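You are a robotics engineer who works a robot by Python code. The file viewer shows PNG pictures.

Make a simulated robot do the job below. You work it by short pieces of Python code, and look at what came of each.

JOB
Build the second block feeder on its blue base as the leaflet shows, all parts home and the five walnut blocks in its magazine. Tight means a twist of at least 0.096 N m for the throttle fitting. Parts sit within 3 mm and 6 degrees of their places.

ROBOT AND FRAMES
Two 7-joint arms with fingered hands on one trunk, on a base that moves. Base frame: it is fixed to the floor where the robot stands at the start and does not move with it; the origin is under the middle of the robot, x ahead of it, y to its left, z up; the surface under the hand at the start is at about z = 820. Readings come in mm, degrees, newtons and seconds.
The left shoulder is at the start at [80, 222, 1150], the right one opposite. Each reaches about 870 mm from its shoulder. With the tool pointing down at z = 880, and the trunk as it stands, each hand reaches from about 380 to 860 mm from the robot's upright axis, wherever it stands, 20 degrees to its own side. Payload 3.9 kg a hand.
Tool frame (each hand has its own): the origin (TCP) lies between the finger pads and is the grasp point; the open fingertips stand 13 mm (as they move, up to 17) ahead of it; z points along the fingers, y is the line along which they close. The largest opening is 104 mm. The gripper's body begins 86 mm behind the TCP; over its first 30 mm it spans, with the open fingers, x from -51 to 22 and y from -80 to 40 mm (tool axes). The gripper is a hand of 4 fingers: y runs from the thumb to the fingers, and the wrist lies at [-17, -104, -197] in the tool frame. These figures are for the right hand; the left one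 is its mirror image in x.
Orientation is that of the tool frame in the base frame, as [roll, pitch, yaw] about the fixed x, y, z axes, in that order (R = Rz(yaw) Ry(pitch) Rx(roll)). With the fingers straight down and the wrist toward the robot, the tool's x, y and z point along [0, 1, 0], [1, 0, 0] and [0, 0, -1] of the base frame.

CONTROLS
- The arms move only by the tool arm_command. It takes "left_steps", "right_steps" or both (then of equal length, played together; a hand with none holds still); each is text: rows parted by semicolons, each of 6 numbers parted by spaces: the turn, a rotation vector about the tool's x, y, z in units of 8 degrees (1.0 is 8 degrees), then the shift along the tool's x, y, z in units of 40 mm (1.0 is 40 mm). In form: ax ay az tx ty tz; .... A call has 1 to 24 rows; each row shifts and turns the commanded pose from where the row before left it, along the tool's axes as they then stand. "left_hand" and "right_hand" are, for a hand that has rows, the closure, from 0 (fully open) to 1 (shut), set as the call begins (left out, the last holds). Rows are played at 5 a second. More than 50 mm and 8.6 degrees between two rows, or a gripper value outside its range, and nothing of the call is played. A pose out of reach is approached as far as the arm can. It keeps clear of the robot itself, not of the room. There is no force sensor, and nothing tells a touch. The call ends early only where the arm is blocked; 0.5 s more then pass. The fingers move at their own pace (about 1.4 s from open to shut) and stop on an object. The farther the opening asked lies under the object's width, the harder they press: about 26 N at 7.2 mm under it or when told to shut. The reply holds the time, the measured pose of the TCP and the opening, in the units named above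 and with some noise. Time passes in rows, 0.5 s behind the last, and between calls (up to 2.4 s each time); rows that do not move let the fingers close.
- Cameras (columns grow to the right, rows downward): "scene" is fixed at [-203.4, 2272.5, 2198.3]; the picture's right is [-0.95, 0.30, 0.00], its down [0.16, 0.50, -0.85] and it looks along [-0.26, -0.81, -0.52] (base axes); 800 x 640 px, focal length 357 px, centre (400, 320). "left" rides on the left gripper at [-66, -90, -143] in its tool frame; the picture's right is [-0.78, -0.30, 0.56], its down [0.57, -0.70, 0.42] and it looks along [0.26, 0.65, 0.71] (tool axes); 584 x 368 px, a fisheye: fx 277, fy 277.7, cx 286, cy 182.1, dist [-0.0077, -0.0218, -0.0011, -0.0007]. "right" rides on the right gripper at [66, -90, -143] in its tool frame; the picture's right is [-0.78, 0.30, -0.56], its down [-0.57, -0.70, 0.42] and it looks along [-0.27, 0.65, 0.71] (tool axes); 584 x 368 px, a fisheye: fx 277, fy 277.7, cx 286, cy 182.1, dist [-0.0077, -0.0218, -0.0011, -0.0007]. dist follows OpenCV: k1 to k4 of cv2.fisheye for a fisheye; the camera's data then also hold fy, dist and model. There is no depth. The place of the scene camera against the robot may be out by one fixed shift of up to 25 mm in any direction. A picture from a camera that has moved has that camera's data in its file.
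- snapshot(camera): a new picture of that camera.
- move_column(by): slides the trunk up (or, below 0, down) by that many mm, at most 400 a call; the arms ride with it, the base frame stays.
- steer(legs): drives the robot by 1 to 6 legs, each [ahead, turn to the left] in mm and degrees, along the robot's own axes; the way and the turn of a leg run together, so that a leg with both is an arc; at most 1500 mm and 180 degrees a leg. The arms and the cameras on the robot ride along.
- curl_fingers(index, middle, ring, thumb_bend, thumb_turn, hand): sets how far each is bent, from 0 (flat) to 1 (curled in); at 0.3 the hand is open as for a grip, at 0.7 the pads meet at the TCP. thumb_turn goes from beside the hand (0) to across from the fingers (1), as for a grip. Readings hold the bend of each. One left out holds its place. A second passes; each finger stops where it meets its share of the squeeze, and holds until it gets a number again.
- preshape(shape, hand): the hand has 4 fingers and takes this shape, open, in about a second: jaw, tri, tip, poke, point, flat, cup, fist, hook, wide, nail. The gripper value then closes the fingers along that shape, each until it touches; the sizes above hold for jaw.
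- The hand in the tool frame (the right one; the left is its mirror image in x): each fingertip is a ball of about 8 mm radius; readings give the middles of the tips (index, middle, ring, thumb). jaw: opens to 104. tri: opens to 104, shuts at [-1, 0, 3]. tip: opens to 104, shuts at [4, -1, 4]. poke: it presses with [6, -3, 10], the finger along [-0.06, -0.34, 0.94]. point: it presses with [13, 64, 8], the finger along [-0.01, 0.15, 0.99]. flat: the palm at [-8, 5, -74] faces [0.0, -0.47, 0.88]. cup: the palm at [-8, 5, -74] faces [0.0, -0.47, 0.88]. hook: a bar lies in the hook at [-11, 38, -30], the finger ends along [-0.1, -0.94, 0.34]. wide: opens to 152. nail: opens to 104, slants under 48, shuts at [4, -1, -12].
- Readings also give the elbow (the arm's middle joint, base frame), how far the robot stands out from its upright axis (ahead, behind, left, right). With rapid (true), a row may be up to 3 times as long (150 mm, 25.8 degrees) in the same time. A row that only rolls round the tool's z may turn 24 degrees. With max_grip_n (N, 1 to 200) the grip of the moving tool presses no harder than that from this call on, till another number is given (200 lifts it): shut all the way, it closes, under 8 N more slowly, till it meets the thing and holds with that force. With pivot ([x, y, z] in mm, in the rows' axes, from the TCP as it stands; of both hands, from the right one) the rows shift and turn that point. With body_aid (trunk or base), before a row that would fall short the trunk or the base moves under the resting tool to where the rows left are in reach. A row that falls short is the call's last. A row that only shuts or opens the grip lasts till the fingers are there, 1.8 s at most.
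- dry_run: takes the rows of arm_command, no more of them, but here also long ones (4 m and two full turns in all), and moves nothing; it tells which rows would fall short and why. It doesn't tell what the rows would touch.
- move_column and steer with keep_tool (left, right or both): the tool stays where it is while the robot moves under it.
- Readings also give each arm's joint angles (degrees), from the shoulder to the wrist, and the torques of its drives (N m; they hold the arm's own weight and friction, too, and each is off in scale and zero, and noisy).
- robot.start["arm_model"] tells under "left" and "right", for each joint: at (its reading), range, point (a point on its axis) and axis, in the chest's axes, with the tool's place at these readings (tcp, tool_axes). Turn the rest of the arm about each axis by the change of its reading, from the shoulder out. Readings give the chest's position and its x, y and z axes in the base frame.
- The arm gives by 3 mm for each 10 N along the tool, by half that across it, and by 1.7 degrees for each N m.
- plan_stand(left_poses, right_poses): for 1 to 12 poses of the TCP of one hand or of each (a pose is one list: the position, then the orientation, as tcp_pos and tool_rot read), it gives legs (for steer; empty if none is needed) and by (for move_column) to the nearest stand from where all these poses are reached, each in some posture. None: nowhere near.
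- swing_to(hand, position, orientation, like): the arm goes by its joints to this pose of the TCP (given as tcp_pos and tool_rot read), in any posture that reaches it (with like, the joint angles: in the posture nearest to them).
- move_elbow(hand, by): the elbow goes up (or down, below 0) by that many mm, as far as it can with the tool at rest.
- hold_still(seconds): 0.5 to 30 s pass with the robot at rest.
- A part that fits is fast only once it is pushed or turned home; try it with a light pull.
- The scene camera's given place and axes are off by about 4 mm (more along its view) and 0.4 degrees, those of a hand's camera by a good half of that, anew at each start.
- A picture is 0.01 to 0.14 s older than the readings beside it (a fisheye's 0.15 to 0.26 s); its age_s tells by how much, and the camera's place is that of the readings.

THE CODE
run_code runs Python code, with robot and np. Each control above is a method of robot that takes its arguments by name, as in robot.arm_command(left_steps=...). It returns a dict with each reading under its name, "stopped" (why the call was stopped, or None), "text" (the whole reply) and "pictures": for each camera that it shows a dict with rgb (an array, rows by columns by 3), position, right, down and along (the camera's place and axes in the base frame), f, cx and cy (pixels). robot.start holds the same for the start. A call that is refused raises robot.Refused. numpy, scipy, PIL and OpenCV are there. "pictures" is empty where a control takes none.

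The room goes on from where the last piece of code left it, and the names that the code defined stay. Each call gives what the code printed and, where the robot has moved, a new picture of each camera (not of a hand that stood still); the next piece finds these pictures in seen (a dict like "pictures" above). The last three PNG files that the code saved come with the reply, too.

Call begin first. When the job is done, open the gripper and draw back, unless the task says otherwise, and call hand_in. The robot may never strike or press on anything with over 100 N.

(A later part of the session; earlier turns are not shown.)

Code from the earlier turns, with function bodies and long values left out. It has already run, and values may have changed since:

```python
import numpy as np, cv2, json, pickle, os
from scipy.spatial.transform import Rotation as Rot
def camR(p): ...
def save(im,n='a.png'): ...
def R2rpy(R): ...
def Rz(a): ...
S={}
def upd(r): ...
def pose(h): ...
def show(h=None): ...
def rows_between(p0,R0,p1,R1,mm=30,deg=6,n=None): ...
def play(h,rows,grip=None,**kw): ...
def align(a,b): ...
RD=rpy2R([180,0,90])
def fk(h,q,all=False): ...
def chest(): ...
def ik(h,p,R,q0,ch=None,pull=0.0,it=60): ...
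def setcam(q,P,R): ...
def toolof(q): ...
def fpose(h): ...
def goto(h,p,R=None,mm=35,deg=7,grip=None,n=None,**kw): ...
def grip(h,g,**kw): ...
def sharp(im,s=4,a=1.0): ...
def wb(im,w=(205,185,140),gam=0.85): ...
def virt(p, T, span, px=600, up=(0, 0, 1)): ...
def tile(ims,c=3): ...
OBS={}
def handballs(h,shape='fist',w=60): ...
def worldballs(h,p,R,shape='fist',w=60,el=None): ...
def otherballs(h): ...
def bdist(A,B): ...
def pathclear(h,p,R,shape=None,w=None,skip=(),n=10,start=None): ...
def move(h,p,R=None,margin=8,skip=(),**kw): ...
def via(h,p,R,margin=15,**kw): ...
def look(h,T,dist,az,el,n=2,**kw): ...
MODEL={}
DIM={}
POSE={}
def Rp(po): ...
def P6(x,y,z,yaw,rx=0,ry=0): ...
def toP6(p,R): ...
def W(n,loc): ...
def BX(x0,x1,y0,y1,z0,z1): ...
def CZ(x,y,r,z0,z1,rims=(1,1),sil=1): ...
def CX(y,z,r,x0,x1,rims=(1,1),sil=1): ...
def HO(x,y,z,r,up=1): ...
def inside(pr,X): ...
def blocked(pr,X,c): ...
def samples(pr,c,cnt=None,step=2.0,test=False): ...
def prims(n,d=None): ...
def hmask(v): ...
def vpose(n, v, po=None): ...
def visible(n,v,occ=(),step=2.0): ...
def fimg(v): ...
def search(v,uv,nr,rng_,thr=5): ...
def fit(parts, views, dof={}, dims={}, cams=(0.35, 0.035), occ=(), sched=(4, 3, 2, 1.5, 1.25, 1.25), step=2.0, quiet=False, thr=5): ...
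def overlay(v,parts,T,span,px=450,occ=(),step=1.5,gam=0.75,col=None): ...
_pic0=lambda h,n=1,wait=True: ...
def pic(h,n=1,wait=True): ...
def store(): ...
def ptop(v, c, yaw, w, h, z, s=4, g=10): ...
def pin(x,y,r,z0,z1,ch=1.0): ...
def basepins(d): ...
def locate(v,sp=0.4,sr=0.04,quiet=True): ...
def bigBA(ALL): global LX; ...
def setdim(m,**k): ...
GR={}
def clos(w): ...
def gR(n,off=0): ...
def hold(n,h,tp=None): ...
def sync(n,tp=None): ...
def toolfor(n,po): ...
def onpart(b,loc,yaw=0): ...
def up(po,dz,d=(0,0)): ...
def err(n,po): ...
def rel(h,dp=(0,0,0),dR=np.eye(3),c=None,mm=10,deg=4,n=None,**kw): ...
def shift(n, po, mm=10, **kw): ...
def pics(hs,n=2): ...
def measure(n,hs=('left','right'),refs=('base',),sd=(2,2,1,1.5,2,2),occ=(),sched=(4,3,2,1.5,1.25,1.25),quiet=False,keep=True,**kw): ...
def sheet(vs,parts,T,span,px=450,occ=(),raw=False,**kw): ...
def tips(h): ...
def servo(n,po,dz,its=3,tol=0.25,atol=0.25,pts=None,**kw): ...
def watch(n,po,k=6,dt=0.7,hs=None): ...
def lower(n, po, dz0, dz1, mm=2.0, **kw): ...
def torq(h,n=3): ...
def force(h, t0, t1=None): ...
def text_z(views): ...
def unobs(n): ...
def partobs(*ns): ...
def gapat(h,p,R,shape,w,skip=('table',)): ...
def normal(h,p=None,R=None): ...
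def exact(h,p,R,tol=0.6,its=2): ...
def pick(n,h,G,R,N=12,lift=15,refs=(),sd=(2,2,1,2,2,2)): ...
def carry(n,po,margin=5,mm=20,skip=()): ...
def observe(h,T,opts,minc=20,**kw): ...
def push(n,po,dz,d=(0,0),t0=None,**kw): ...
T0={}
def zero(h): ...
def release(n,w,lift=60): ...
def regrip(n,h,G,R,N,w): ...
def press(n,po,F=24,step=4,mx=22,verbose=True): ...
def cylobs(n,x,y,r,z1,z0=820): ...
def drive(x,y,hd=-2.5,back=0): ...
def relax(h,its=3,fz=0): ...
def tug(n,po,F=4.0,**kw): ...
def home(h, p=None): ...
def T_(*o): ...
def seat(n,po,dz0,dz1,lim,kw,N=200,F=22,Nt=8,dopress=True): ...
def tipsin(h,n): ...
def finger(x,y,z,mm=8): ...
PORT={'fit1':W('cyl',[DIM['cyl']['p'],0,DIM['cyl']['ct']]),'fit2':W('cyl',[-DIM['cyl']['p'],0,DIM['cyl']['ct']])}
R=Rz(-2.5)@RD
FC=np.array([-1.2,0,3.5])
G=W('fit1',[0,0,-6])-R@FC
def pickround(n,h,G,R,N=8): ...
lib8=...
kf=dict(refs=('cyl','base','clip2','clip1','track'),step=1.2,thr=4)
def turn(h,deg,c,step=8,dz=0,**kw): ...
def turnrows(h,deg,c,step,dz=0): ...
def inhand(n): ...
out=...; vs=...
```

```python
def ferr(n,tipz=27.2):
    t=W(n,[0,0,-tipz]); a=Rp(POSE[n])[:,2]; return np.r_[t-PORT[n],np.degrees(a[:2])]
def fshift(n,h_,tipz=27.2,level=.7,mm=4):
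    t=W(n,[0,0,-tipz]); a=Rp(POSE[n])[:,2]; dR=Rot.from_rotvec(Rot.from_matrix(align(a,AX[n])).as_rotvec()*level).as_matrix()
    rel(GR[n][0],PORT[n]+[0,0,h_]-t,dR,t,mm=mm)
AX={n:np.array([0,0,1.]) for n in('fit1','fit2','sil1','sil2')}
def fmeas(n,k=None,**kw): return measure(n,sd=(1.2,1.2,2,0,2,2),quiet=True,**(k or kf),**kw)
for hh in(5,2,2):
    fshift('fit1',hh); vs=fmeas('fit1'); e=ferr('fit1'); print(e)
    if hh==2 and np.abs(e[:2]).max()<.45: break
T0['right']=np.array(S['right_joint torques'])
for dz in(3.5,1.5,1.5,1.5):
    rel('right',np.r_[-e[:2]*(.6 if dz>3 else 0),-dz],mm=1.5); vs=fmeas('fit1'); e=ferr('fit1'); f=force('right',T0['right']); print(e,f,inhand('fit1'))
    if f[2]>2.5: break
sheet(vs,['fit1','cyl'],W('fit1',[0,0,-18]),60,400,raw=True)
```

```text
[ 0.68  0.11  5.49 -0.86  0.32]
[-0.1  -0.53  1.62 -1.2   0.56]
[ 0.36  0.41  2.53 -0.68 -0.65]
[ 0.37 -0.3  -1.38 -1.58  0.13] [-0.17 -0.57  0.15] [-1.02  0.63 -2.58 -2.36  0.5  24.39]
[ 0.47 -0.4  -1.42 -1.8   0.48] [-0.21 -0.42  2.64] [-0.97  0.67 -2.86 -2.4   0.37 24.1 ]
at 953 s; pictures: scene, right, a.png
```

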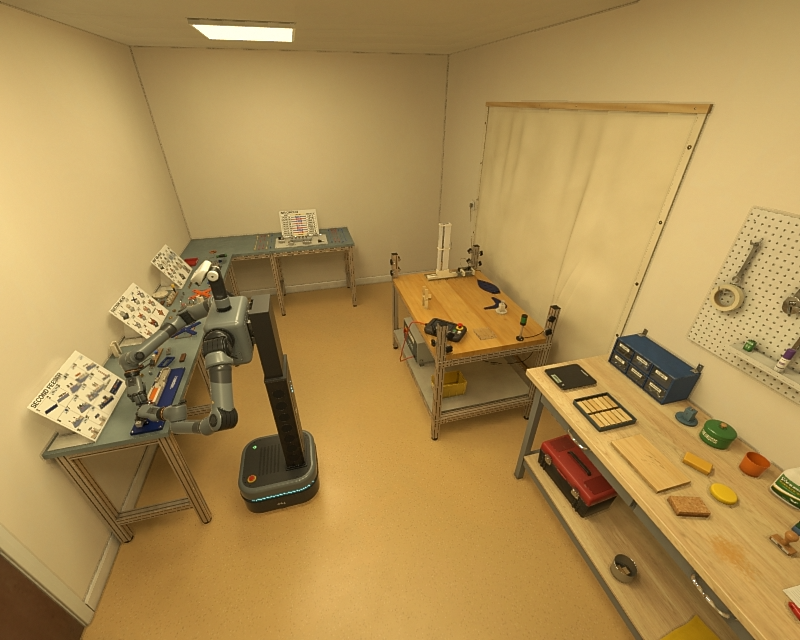

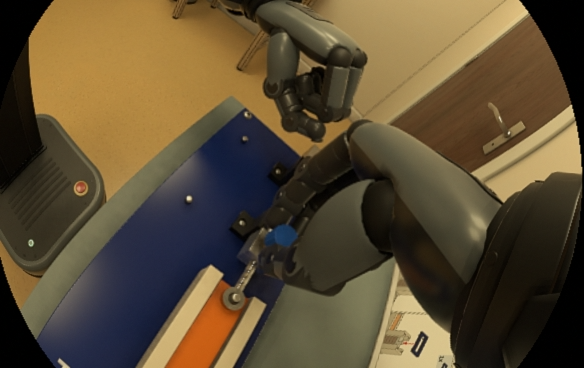

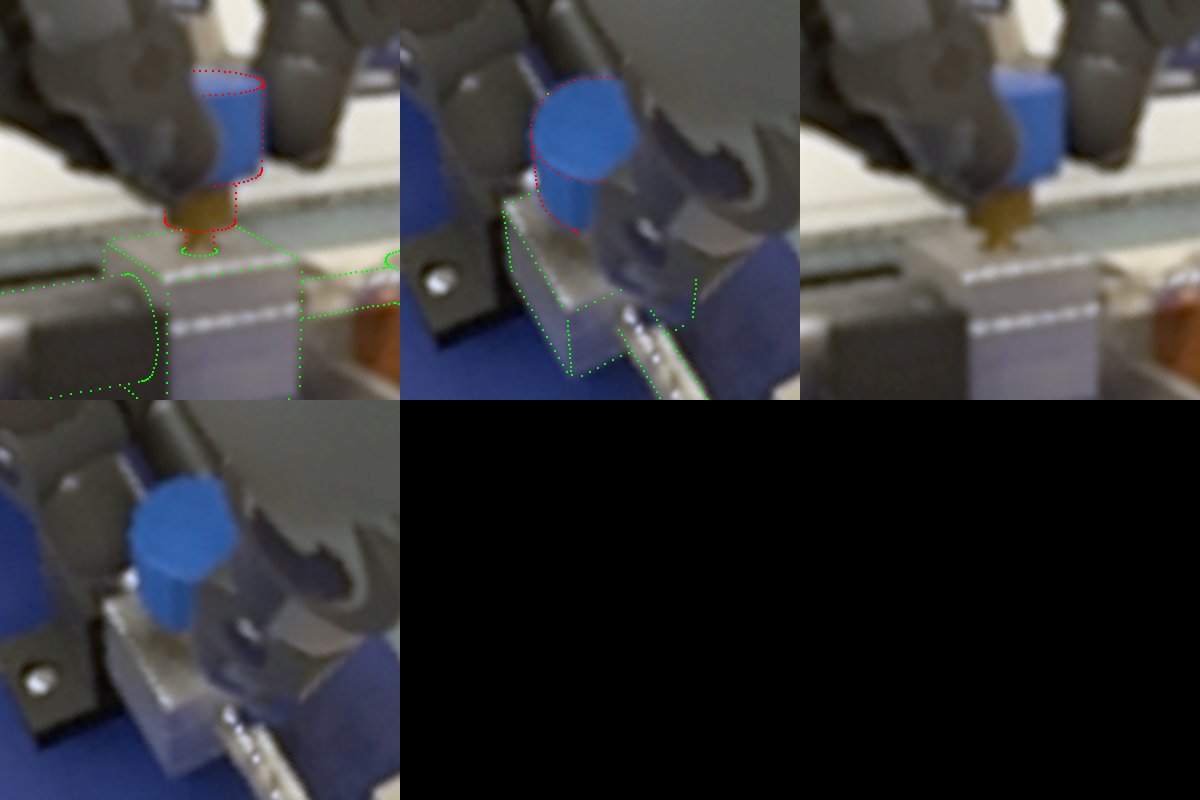

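```python
rel('right',[-.2,.3,-.5],mm=1)
for a in(-40,-40,-35):
    turn('right',a,PORT['fit1'],step=8); vs=fmeas('fit1'); print(round(-R2rpy(RD.T@fpose('right')[1])[2]),ferr('fit1'),inhand('fit1'),S['right_joint angles'])
sheet(vs,['fit1','cyl'],W('fit1',[0,0,-18]),60,330,raw=True)
```

```text
55 [ 0.12  0.16 -1.52 -0.71  0.04] [-1.11  0.95 -2.9  -2.05  1.33 24.08] [49.1, 41.9, -69.9, 105.8, 50.5, -47.6, 18.4]
15 [ 0.18 -0.42 -1.57 -0.6   1.23] [-0.85  0.74 -3.15 -2.23  0.91 23.82] [38.8, 32.2, -66.5, 107.0, 16.1, -69.7, 63.5]
-20 [ 0.19 -0.64 -1.78  0.17  1.78] [-0.55  1.15 -2.93 -2.04  1.45 24.02] [36.9, 18.4, -64.8, 98.6, 3.9, -93.9, 90.3]
at 959 s; pictures: scene, right, a.png
```

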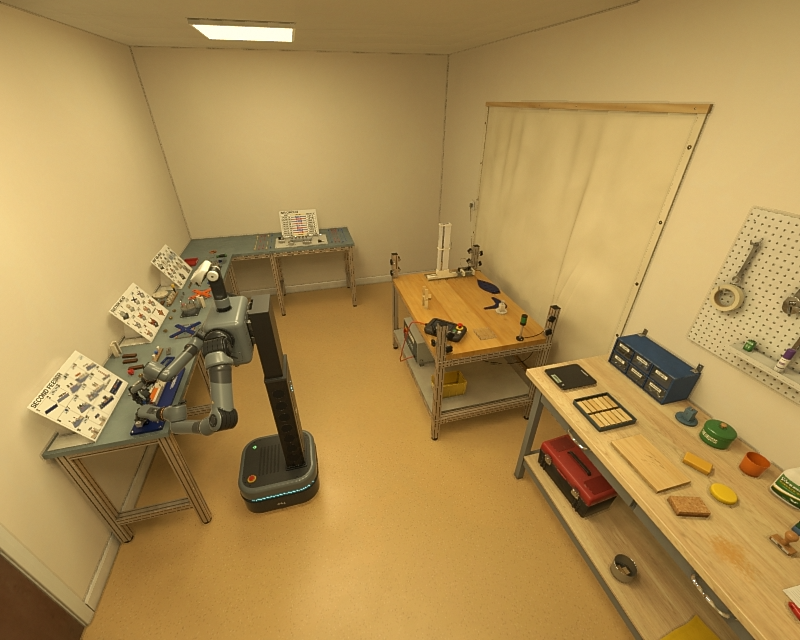

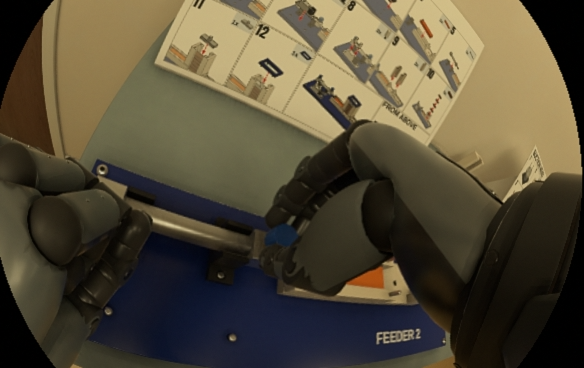

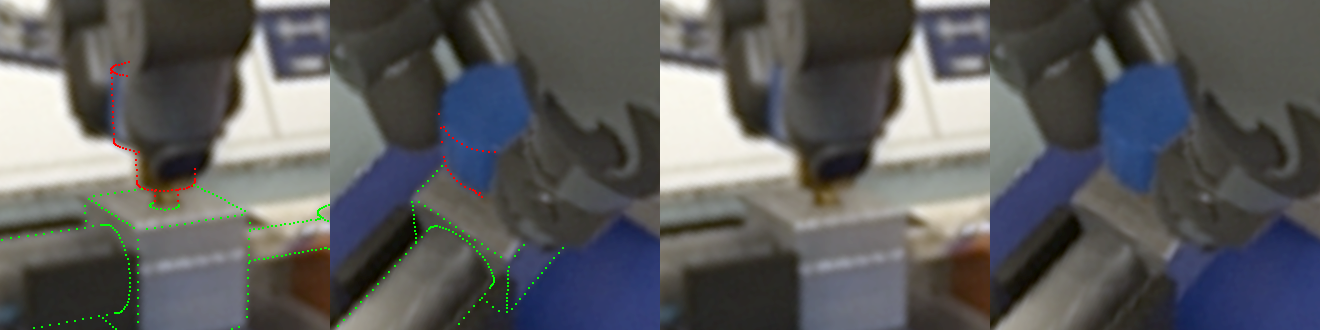

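```python
def hgap(): p,R=pose('right'); return round(bdist(worldballs('right',p,R,S['right_shape'],S['right_grip_width'],np.array(S['right_elbow'])),otherballs('right')),1)
print('hands',hgap())
zero('right')
for dz in(2,2,1.5):
    rel('right',[0,0,dz],mm=1.5); vs=fmeas('fit1'); e=ferr('fit1'); print(e,force('right',T0['right']),inhand('fit1'))
    if e[2]>-1.0: break
```

```text
hands 47.1
[ 0.3  -0.76 -1.73  0.6   2.28] [-1.16  0.42 -3.24] [-0.39  1.21 -2.71 -2.12  1.46 24.23]
[ 0.48 -0.69 -1.82  0.29  1.79] [-1.19  0.84 -4.87] [-0.52  1.36 -2.28 -1.97  1.7  24.68]
[ 0.56 -0.44 -1.78 -0.17  0.9 ] [-0.95  1.06 -7.9 ] [-0.72  1.29 -1.91 -1.67  1.74 25.07]
at 963 s; pictures: scene
```

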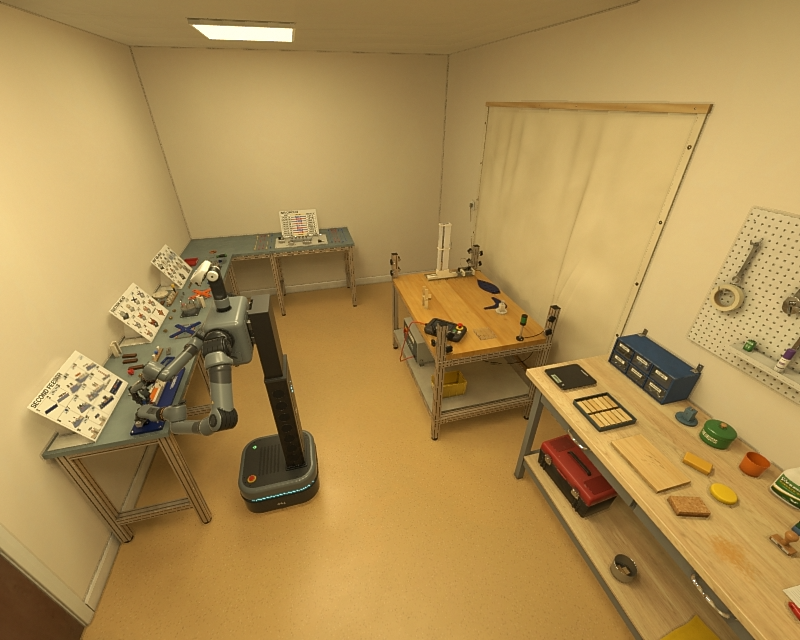

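```python
lib18 = r'''
def wrench(h,t0,t1,c):
    # force and moment (about c) of the room on the tool from the change of the drive torques
    P,RR,pts,ax=fk(h,S[h+'_joint angles'],True); c0,C=chest(); cc=C.T@(np.asarray(c)-c0)
    J=np.c_[np.cross(ax,cc-pts)/1000,ax]; w=1/np.array([.25,.25,.2,.2,.04,.04,.02])
    A=np.vstack([J*w[:,None],np.diag([1/4,1/4,1/4,1/.1,1/.1,1/.5])]); x=np.linalg.lstsq(A,np.r_[-(t1-t0)*w,np.zeros(6)],rcond=None)[0]
    return np.r_[C@x[:3],C@x[3:]]
FCV=np.array([-1.2,.9,3.5]); DEPTH={}
def atknob(n,yaw,h='right'):
    c=PORT[n]+[0,0,27.2+DEPTH[n]-6.0]; R=Rz(yaw)@RD; y0=-R2rpy(RD.T@fpose(h)[1])[2]
    if abs(yaw-y0)>1: turn(h,yaw-y0,c,step=8)
    exact(h,c-R@FCV,R,.5,2); return c
def stroke(n,y0=100,y1=-20,N=8,h='right',k=None,nt=2):
    c=atknob(n,y0); grip(h,1.0,max_grip_n=N); upd(robot.hold_still(seconds=.5)); w0=S[h+'_grip_width']
    turn(h,y1-y0,c,step=8,dz=-.8*(y0-y1)/360); t1=torq(h,nt); tp=np.array(S[h+'_fingertips'])[[0,1,3],:2].ravel()
    grip(h,clos(31)); t0=torq(h,nt); wr=wrench(h,t0,t1,c)
    POSE[n]=P6(*(PORT[n]+[0,0,27.2+DEPTH[n]-.25]),0); vs=measure(n,sd=(.4,.4,1,0,.7,.7),quiet=True,sched=(3,2,1.5,1.25),**(k or kf)); DEPTH[n]=ferr(n)[2]
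    print('depth %.2f'%DEPTH[n],'w',w0,'F',wr[:3].round(1),'M',wr[3:],'tips',tp); return vs
'''
open('lib18.py','w').write(lib18); exec(lib18)
rel('right',[0,0,-3.5],mm=2); grip('right',clos(31)); del GR['fit1']; DEPTH['fit1']=-1.8
for i in range(4): vs=stroke('fit1')
sheet(vs,['fit1','cyl'],W('fit1',[0,0,-18]),60,330,raw=True)
```

```text
depth -2.05 w 11.4 F [1.1 3.  0. ] M [0.05 0.03 0.09] tips [  8.8  12.8 -11.2  13.    0.6 -14.7]
depth -2.06 w 9.3 F [ 0.9  4.  -0.2] M [-0.   -0.03  0.03] tips [  8.8  12.9 -11.   12.2   0.4 -14.2]
depth -2.64 w 10.9 F [ 0.5  2.6 -0.6] M [0.02 0.01 0.01] tips [  8.9  12.1 -11.   10.8   0.5 -15.4]
depth -2.90 w 9.5 F [-0.4 -0.1 -0.1] M [-0.08  0.02 -0.03] tips [  7.9  13.8 -10.6  12.2  -0.1 -14.1]
at 1022 s; pictures: scene, right, a.png
```

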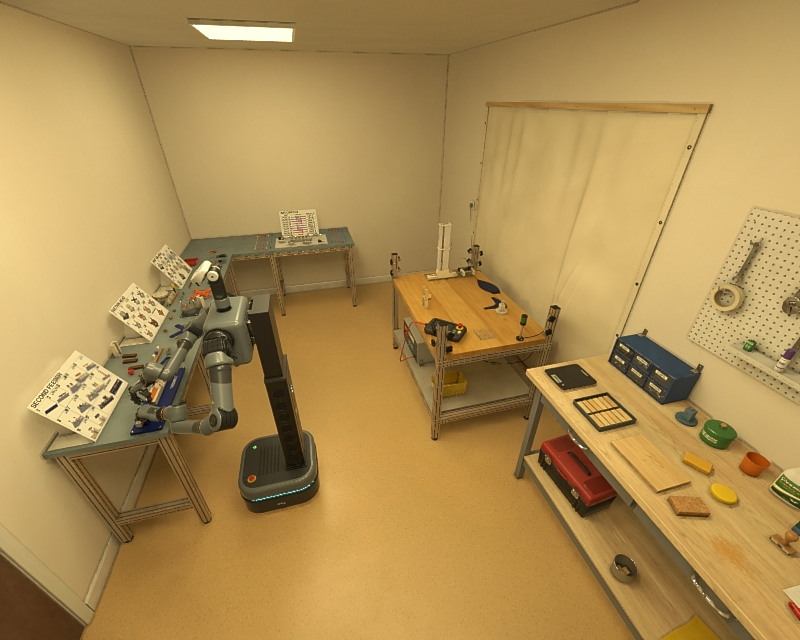

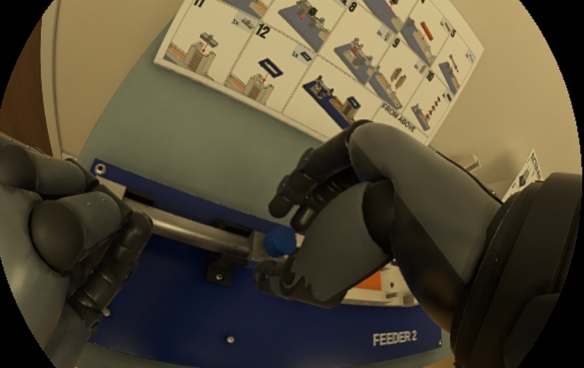

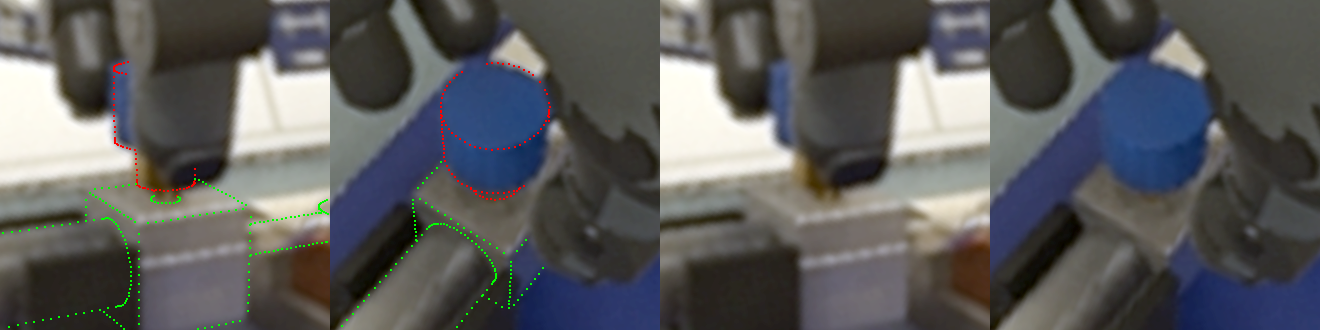

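```python
lib18=lib18.replace("    POSE[n]=P6(*(PORT[n]+[0,0,27.2+DEPTH[n]-.25]),0); vs=","    turn(h,YV[n]-y1,c,step=8); POSE[n]=P6(*(PORT[n]+[0,0,27.2+DEPTH[n]-.2]),0); vs=").replace("DEPTH={}","DEPTH=globals().get('DEPTH',{}); YV={'fit1':55,'fit2':55}")
open('lib18.py','w').write(lib18); exec(lib18)
for i in range(10):
    vs=stroke('fit1')
    if DEPTH['fit1']<-5.35: break
sheet(vs,['fit1','cyl'],W('fit1',[0,0,-18]),60,330,raw=True)
```

```text
depth -3.09 w 11.3 F [2.8 0.  0. ] M [-0.03 -0.04  0.01] tips [  7.4  11.8 -11.3  12.9  -0.8 -15.1]
depth -3.33 w 11.9 F [-0.7  0.9 -1.4] M [-0.02 -0.04  0.01] tips [  8.8  12.5 -10.6  11.8   0.5 -15.1]
depth -3.54 w 9.5 F [ 0.8  3.2 -2.3] M [ 0.08 -0.01  0.08] tips [  8.   12.2 -11.3  12.7   0.9 -14.8]
depth -3.63 w 9.6 F [ 3.2  1.  -2.1] M [ 0.03 -0.02  0.01] tips [  7.4  11.6 -11.3  13.8  -0.3 -14.6]
depth -3.91 w 10.0 F [-2.2 -3.8 -0.2] M [ 0.01 -0.02  0.  ] tips [  8.6  13.9 -11.   11.8  -0.2 -13.8]
depth -4.15 w 13.6 F [ 3.7  1.2 -0.9] M [-0.02 -0.08  0.01] tips [  8.7  12.  -11.2  12.5   0.1 -14.3]
depth -4.43 w 8.8 F [ 2.4  1.  -0.1] M [ 0.   -0.04  0.  ] tips [  8.1  11.6 -11.2  12.5   0.9 -14.1]
depth -4.47 w 11.1 F [ 1.7  4.9 -0.4] M [ 0.04 -0.03  0.14] tips [  8.   10.9 -11.   13.9   1.3 -14. ]
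depth -4.53 w 13.2 F [ 1.9  6.4 -0.7] M [-0.05 -0.01  0.05] tips [  7.5   9.6 -11.1  15.9   0.  -12.7]
depth -4.44 w 13.8 F [-1.  -0.2  0.6] M [0.02 0.01 0.07] tips [  7.7  12.6 -11.4  13.5   0.1 -13.6]
at 1169 s; pictures: scene, right, a.png
```

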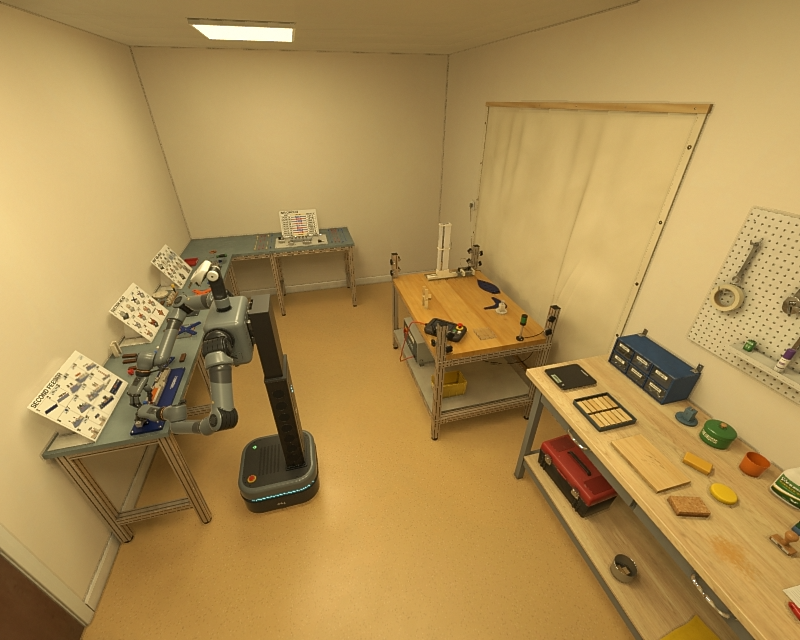

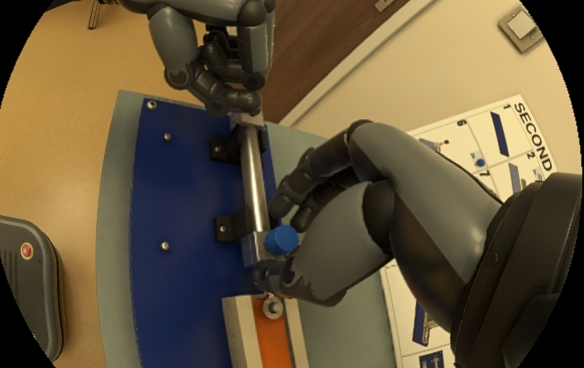

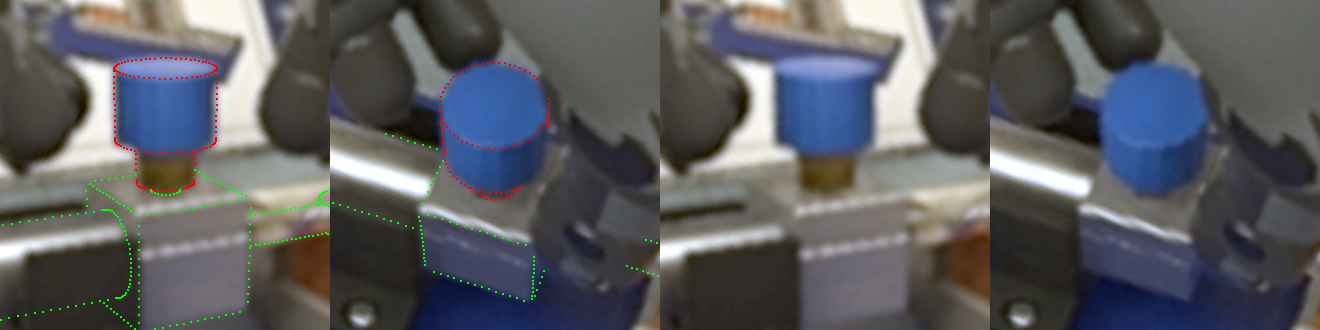

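```python
def hexview(n,px=260):
    v=pic('left',4); return wb(virt(v,PORT[n]+[0,0,9],34,px)['rgb'],gam=.6)
def twist(n,N,y0=70,steps=(-12,-12,-12,-12),h='right',nt=4):
    # torques at the same stops, first with the hand open, then gripping
    c=atknob(n,y0+8); turn(h,-8,c); base=[]
    for a in steps: turn(h,a,c,step=6); base.append(torq(h,nt))
    atknob(n,y0+8); turn(h,-8,c); grip(h,1.0,max_grip_n=N); upd(robot.hold_still(seconds=.7)); M=[]
    for a,t0 in zip(steps,base):
        turn(h,a,c,step=6); t1=torq(h,nt); wr=wrench(h,t0,t1,c); M.append(wr[5]); print('  F',wr[:3].round(1),'M',wr[3:].round(3),'d7 %.3f'%(t1-t0)[6],np.array(S[h+'_fingertips'])[[0,1,3],:2].ravel())
    grip(h,clos(31)); atknob(n,YV[n]); return M
ims=[hexview('fit1')]
twist('fit1',8); ims.append(hexview('fit1'))
twist('fit1',16); ims.append(hexview('fit1'))
vs=measure('fit1',sd=(.4,.4,1,0,.7,.7),quiet=True,sched=(3,2,1.5,1.25),**kf); print(ferr('fit1'))
save(tile(ims,4))
```

```text
F [ 0.1  2.3 -0.3] M [-0.1  -0.09  0.02] d7 0.023 [  8.5  11.7 -10.6  11.2  -0.3 -16.8]
  F [-2.8  1.7 -0.5] M [ 0.05 -0.02  0.12] d7 -0.028 [  8.   10.7 -10.6  11.2   0.7 -15.8]
  F [-2.1  3.8 -1.3] M [-0.04 -0.03  0.03] d7 -0.100 [  8.3  12.6 -10.6  11.2   0.  -16.2]
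  F [-0.5  0.7 -0. ] M [-0.05 -0.12  0.05] d7 0.065 [  8.6  11.  -10.6  10.7  -0.3 -16.2]
  F [-0.7  1.9 -1.4] M [0.08 0.05 0.1 ] d7 -0.030 [  7.1  11.  -10.6  12.9   0.5 -14.4]
  F [-1.2  2.7 -1.8] M [-0.05  0.11  0.19] d7 0.033 [  7.1  11.  -11.9  13.2   0.5 -14.4]
  F [-2.7  3.4 -1.1] M [0.03 0.18 0.21] d7 -0.053 [  7.4   9.7 -11.2  13.    1.6 -13.3]
  F [-3.8  5.2 -1.5] M [-0.04  0.14  0.21] d7 -0.040 [  7.9   9.5 -11.   14.1  -1.2 -13.1]
[ 0.18 -0.05 -4.48 -1.33  0.6 ]
at 1244 s; pictures: scene, a.png
```

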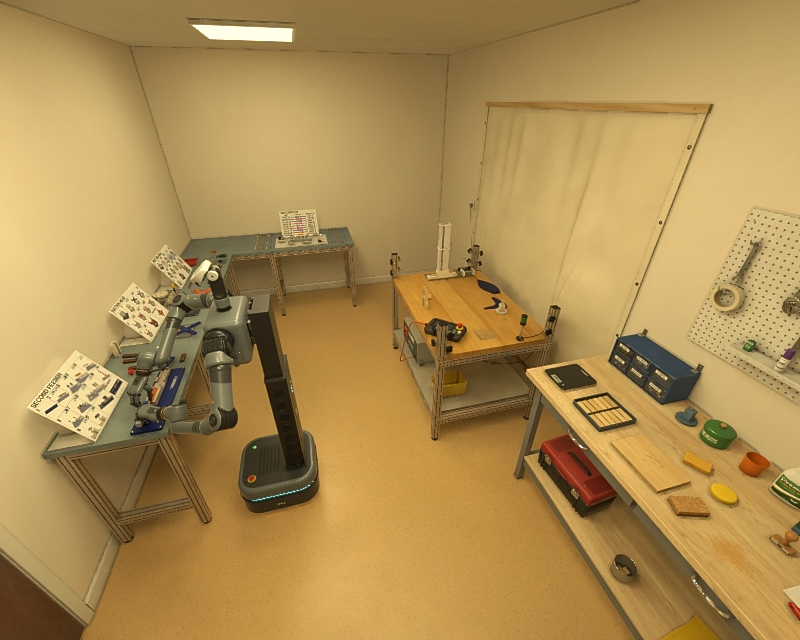

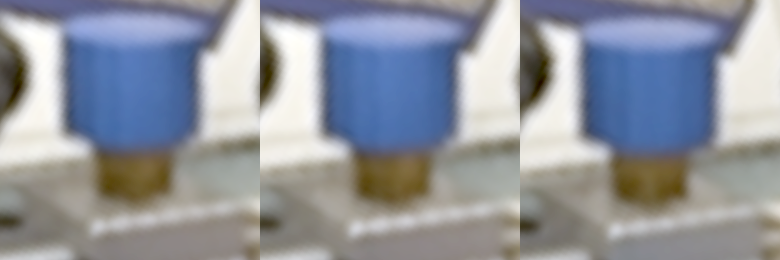

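```python
a0=pic('left',6); twist('fit1',13); a1=pic('left',6)
def hv(v,n): return virt(v,PORT[n]+[0,0,9],34,300)['rgb']
a1s=dict(a1); setcam(a1s,a0['position'],camR(a0))
A,Bq=hv(a0,'fit1'),hv(a1s,'fit1')
save(tile([wb(sharp(A,8),gam=.6),wb(sharp(Bq,8),gam=.6),np.clip(128+6*(Bq.astype(int)-A),0,255).astype(np.uint8)],4))
vs=measure('fit1',sd=(.4,.4,1,0,.7,.7),quiet=True,sched=(3,2,1.5,1.25),**kf); print(ferr('fit1'))
p0=POSE['cyl'].copy(); fit(['cyl','base','track','clip1','clip2'],vs,dof={'cyl':[1,1,1,1,2,1]},occ=['fit1'],step=1.5,thr=4,quiet=True); print('cyl',err('cyl',p0)); POSE['cyl']=p0
```

```text
F [ 0.9  3.3 -0.7] M [-0.07 -0.09  0.06] d7 0.040 [  7.9  11.1 -11.2  11.6  -0.8 -15.5]
  F [-2.4  5.3 -0.3] M [0.04 0.08 0.14] d7 -0.155 [  8.1   8.8 -11.4  12.    1.9 -14. ]
  F [-3.8  6.8 -0.5] M [-0.02 -0.01  0.07] d7 -0.212 [  7.5   8.4 -11.8  12.8  -1.  -13.8]
  F [-2.8  5.7 -0.6] M [-0.1  -0.06  0.12] d7 -0.065 [  7.5   7.1 -11.8  12.8  -2.4 -14.6]
[ 0.22 -0.1  -4.34 -1.68  0.67]
cyl [-0.01 -0.17  0.54  0.51  0.2   0.09]
at 1282 s; pictures: scene, a.png
```

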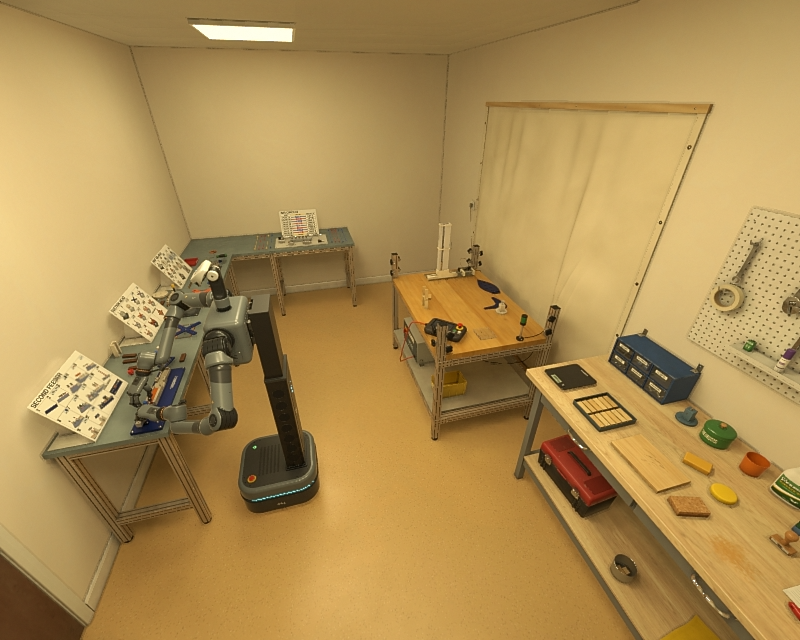

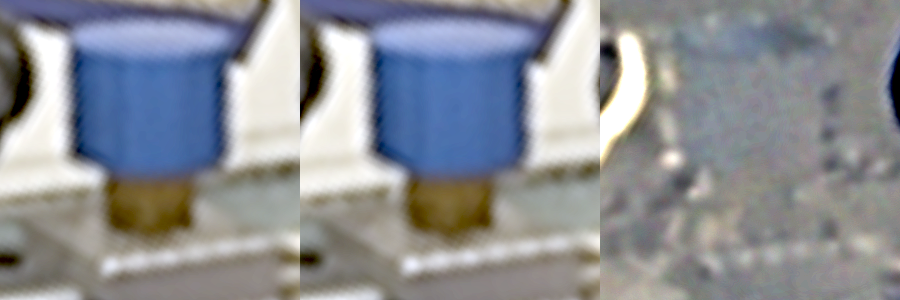

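```python
import os
show()
rel('right',[0,0,30],mm=8); rel('right',[0,0,60],mm=20)
partobs('fit1'); print(POSE['fit1'],POSE['fit2'],DIM['fit'],DIM['sil'],DIM['valve'],DIM['post'])
print(AX, kf)
show()
print([k for k in OBS])
```

```text
left [632.5, 747.5, 887.1] [137.6, 4.1, 70.1] w 0.2 q [-6.3, 49.1, -38.8, 103.6, -86.7, -21.6, 130.7] elb [198.2, 1058.5, 1064.6]
right [645.6, 636.6, 894.4] [179.8, 0.2, 144.7] w 31.5 q [74.5, 46.5, -100.9, 106.2, 45.3, -27.6, 44.0] elb [446.3, 265.1, 1244.0]
base [117.0, 633.4, -2.5] chest [118.0, 632.0, 1269.0] t 1282.0
[645.77 637.21 896.9    0.    -0.67  -1.68] [728.67 113.93 856.21   0.     0.     0.  ] {'r': np.float64(9.14241984290311), 'h': np.float64(13.212163431269365), 'r2': np.float64(5.279380786492727), 'h2': np.float64(21.241241585668465), 'r3': 2.1, 'h3': 27.2} {'r': np.float64(6.427909145016272), 'h': np.float64(25.558568450446703)} {'x0': np.float64(-7.184822300814997), 'x1': np.float64(98.83663111529306), 'W': np.float64(22.27661046344833), 'f': np.float64(7.992529541325626), 'b0': np.float64(7.857183241047985), 'b1': np.float64(62.28083739251651), 'H': np.float64(31.948216156645195), 'c1': np.float64(83.02675958705436), 'cw': np.float64(20.621279840954603), 'ch': np.float64(37.176032201364585), 'h2': np.float64(92.44512294214046), 'hr': np.float64(3.1682564909369604), 's1': np.float64(18.017011957531587), 's2': np.float64(51.68541204929947), 'sr': np.float64(3.321670567063607)} {'x0': np.float64(-12.282850481047973), 'x1': np.float64(11.673393898435819), 'xb': np.float64(-4.678848370473154), 'w': np.float64(26.855563460756155), 'W': np.float64(50.28899868006768), 'H': np.float64(88.82688145961943), 'py': np.float64(19.275469157220467), 'hr': np.float64(2.744470624310082)}
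{'fit1': array([0., 0., 1.]), 'fit2': array([0., 0., 1.]), 'sil1': array([0., 0., 1.]), 'sil2': array([0., 0., 1.])} {'refs': ('cyl', 'base', 'clip2', 'clip1', 'track'), 'step': 1.2, 'thr': 4}
left [632.4, 747.6, 887.2] [137.6, 4.1, 70.1] w 0.2 q [-6.5, 49.0, -38.7, 103.8, -86.5, -21.5, 130.3] elb [200.2, 1058.5, 1063.9]
right [644.6, 637.3, 985.1] [179.8, 0.3, 144.7] w 31.5 q [86.9, 53.2, -100.1, 115.4, 59.4, -31.0, 40.6] elb [445.7, 251.9, 1312.2]
base [117.0, 633.4, -2.5] chest [118.1, 631.9, 1267.3] t 1284.4
['table', 'wall', 'leaf1', 'leaf2', 'leaf3', 'base#0', 'base#1', 'base#2', 'base#3', 'base#4', 'base#5', 'base#6', 'base#7', 'base#8', 'base#9', 'base#10', 'valve#0', 'valve#1', 'valve#2', 'frame#0', 'frame#1', 'frame#2', 'frame#3', 'frame#4', 'frame#5', 'frame#6', 'frame#7', 'weight#0', 'weight#1', 'block1#0', 'rack#0', 'fit2#0', 'fit2#1', 'sil1#0', 'sil2#0', 'cup', 'nut', 'bush', 'cross', 'tray#0', 'tray#1', 'tray#2', 'tray#3', 'track#0', 'track#1', 'track#2', 'track#3', 'track#4', 'track#7', 'track#8', 'track#9', 'track#10', 'suct', 'post2', 'cross2', 'rack2', 'shaft', 'disc', 'leaf2foot', 'leaf2back', 'cupa', 'cupb', 'cupc', 'bushes', 'block5#0', 'clip2#0', 'clip2#1', 'clip2#2', 'clip2#3', 'post1#0', 'post1#1', 'post1#2', 'block2#0', 'block3#0', 'block4#0', 'clip1#0', 'clip1#1', 'clip1#2', 'clip1#3', 'cyl#0', 'cyl#1', 'cyl#2', 'cyl#3', 'cyl#4', 'slide#0', 'slide#1', 'fit1#0', 'fit1#1', 'fit1#2']
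at 1284 s; pictures: scene, right
```

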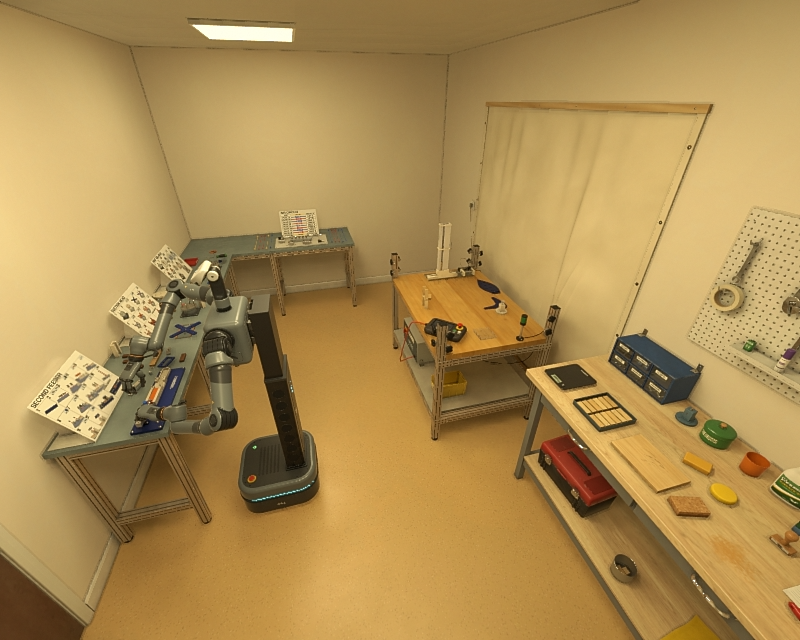

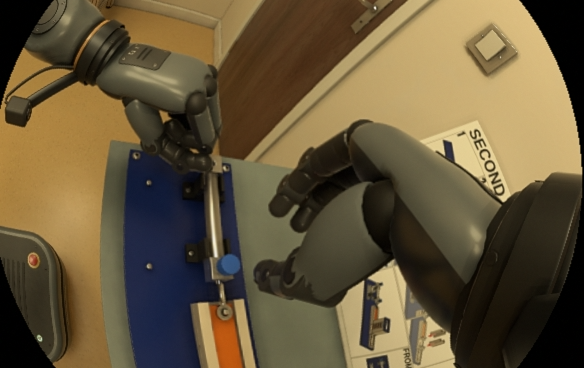

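```python
print(gapat('left',*pose('left'),'fist',0))
rel('left',[-25,25,50],mm=15)
p,R=pose('right')
R0=Rz(-2.5)@RD
G=W('fit2',[0,0,-6])-R0@np.array([-1.2,0,3.5])
move('right',[p[0],p[1]-150,1000],Rz(25)@RD)
move('right',G+[0,0,60],R0,margin=10)
observe('left',PORT['fit2']+[0,0,5],[(220,150,14),(220,140,14),(220,160,16),(230,150,20)])
vs=measure('fit2',['right'],refs=('rack','sil1','sil2'),sd=(1.5,1.5,.5,0,0,0),step=1.2)
sheet(vs,['fit2','rack','sil1','sil2'],POSE['fit2'][:3],130,raw=True)
show()
```

```text
(28.6, 'cyl#0')
observer at 220 150 14 [-9.7, 66.6, -33.0, 104.8, -73.8, -13.5, 114.6]
fit2 [728.49 113.89 856.21   0.     0.     0.  ] leaf [7]
left [634.6, 875.2, 872.1] [150.0, -14.6, 65.1] w 0.2 q [-9.6, 66.6, -33.1, 104.9, -73.6, -13.6, 114.5] elb [198.6, 1110.3, 1139.4]
right [729.8, 114.8, 911.2] [-179.7, -0.2, 87.6] w 31.5 q [73.0, 79.8, -109.2, 82.4, 84.6, -15.0, 29.1] elb [337.9, 152.2, 1299.6]
base [117.0, 633.4, -2.5] chest [118.0, 632.1, 1268.4] t 1292.2
at 1292 s; pictures: scene, right, left, a.png
```

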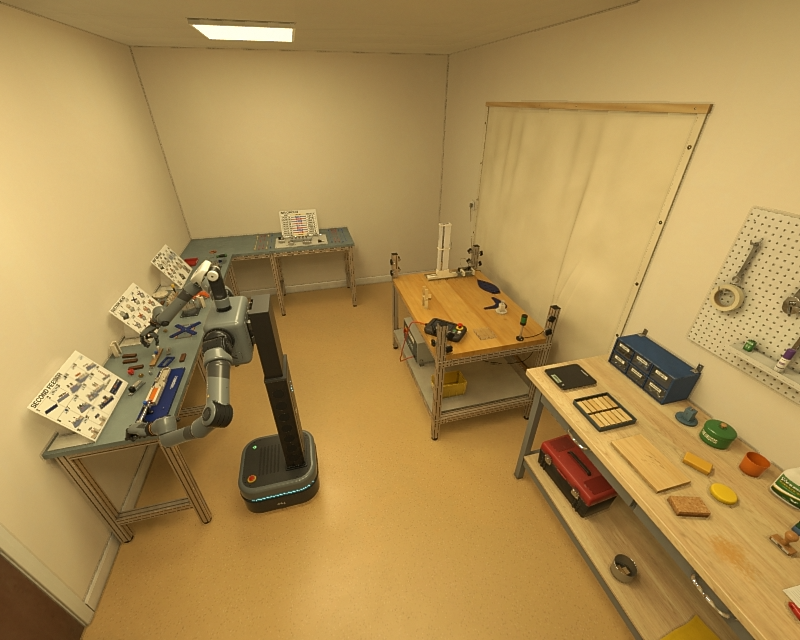

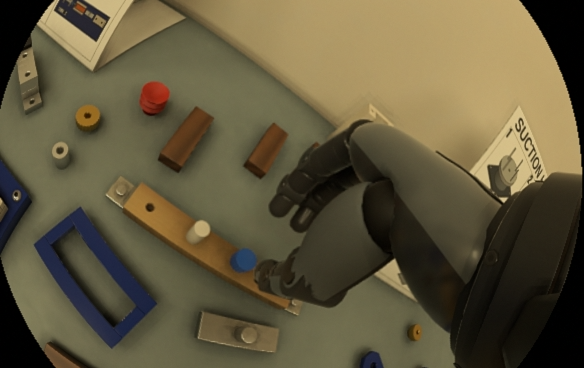

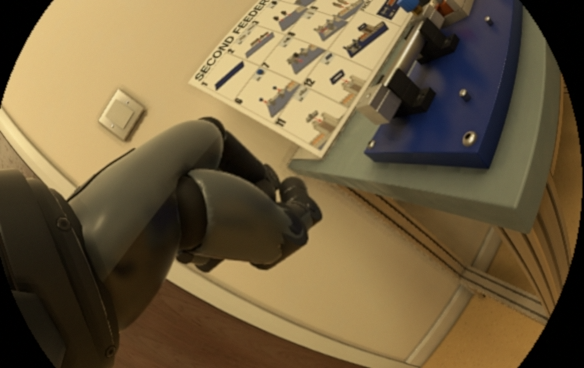

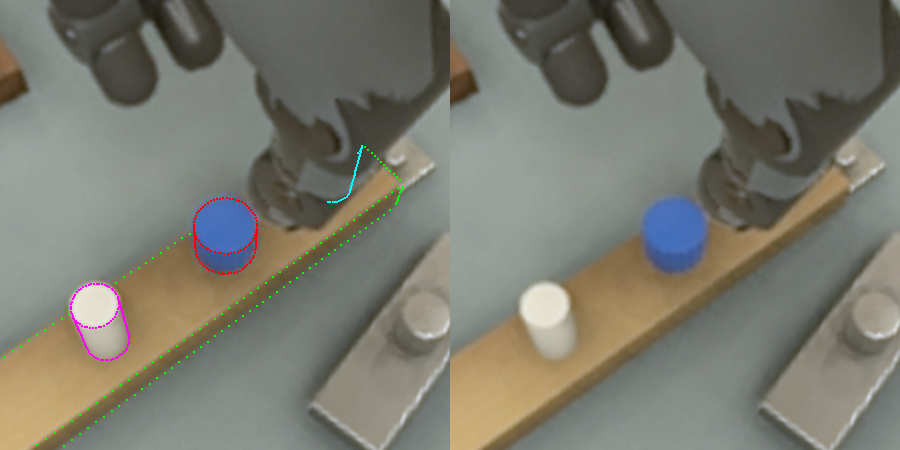

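```python
n='fit2'
G=W(n,[0,0,-6])-R0@np.array([-1.2,0,3.5])
print(gapat('right',G,R0,'tri',32,skip=('fit2',)),gapat('right',G,R0,'tri',18,skip=('fit2',)))
assert gapat('right',G,R0,'tri',32,skip=('fit2',))[0]>3
pickround(n,'right',G,R0)
vs=measure(n,['right'],refs=('rack','sil1'),sd=(1,1,1,0,1.5,1.5),step=1.2)
sheet(vs,[n,'rack','sil1'],POSE[n][:3],110,raw=True)
show('right')
```

```text
(10.5, 'rack#0') (7.9, 'rack#0')
at [ 1.1  -0.25 -0.52]
right w 11.9 [[8.2, 11.8, 3.6], [-11.3, 11.4, 3.6], [-30.1, -6.3, -62.6], [0.2, -16.2, 3.3]] [0.67, 0.68, 1.0, 0.64, 1.0]
[ 1.83 -0.72 -1.96] [ 0.92 -0.75 -0.27] [ 2.22 -0.91 -1.89] [ 1.81 -0.81 -1.42] fit2 [728.6  114.28 892.86   0.04  -0.05   0.22] leaf [1] in hand [-1.28 -0.84 -3.57]
right [728.5, 116.4, 888.2] [180.0, 0.0, 87.5] w 11.7 q [71.1, 77.2, -111.2, 80.0, 80.6, -11.2, 33.7] elb [339.2, 154.8, 1291.5]
base [117.0, 633.4, -2.5] chest [119.4, 630.3, 1270.6] t 1304.2
at 1304 s; pictures: scene, right, a.png
```

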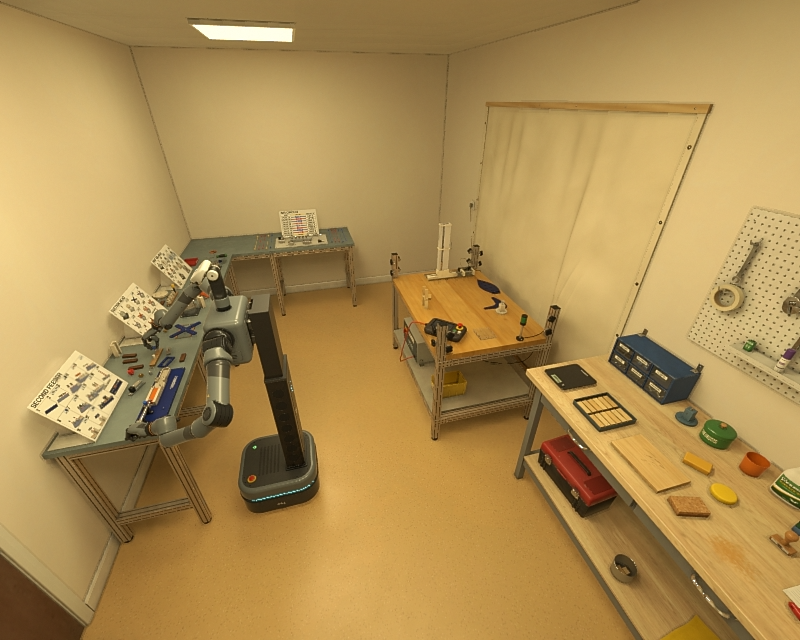

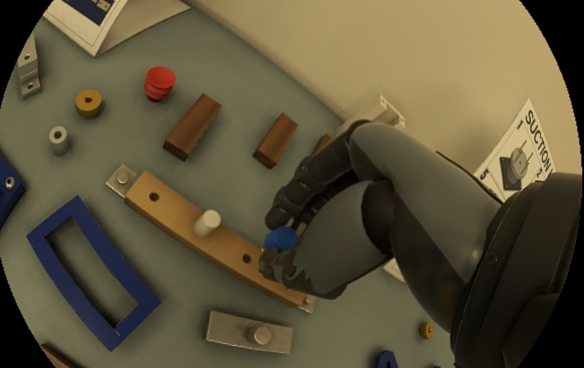

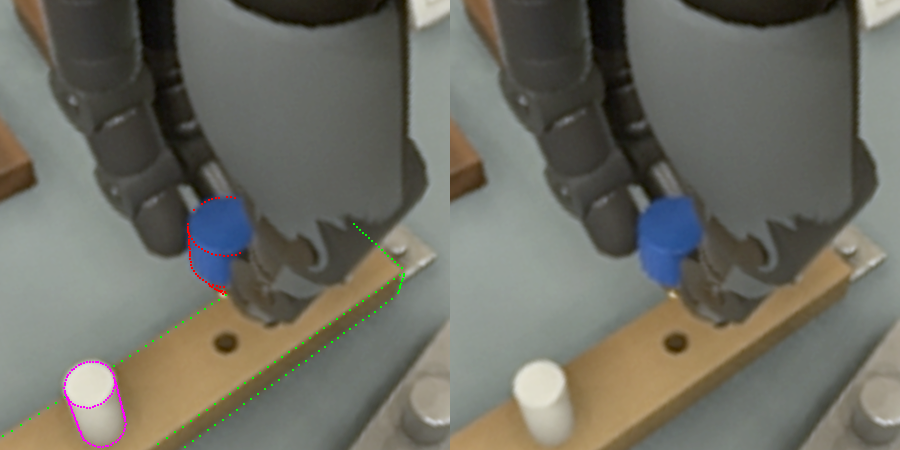

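```python
rel('right',[0,0,70],mm=15)
move('right',[680,450,985],Rz(45)@RD,mm=25)
R95=Rz(95)@RD
tp=PORT[n]+[0,0,27.2+20]-R95@GR[n][1]
print(pathclear('right',tp+[0,0,40],R95))
move('right',tp+[0,0,40],R95,mm=25)
print(hgap())
move('right',tp,R95,mm=15)
sync(n)
print(hgap()); vs=fmeas(n); print(ferr(n))
sheet(vs,[n,'cyl'],PORT[n]+[0,0,20],110,raw=True,px=400)
show()
```

```text
(57.7, 'fit1#0')
57.1
46.0
[ 1.02 -1.03 21.12 -2.93  0.35]
left [635.0, 875.3, 871.9] [149.9, -14.7, 65.2] w 0.2 q [-9.2, 67.6, -33.7, 105.5, -72.2, -14.2, 114.0] elb [198.1, 1114.4, 1138.7]
right [651.4, 752.9, 917.4] [179.7, -0.1, -175.2] w 9.4 q [80.8, 23.8, -87.8, 79.8, 109.2, -40.9, -38.4] elb [486.4, 380.8, 1238.3]
base [117.0, 633.4, -2.5] chest [117.9, 631.7, 1264.5] t 1313.4
at 1313 s; pictures: scene, right, a.png
```

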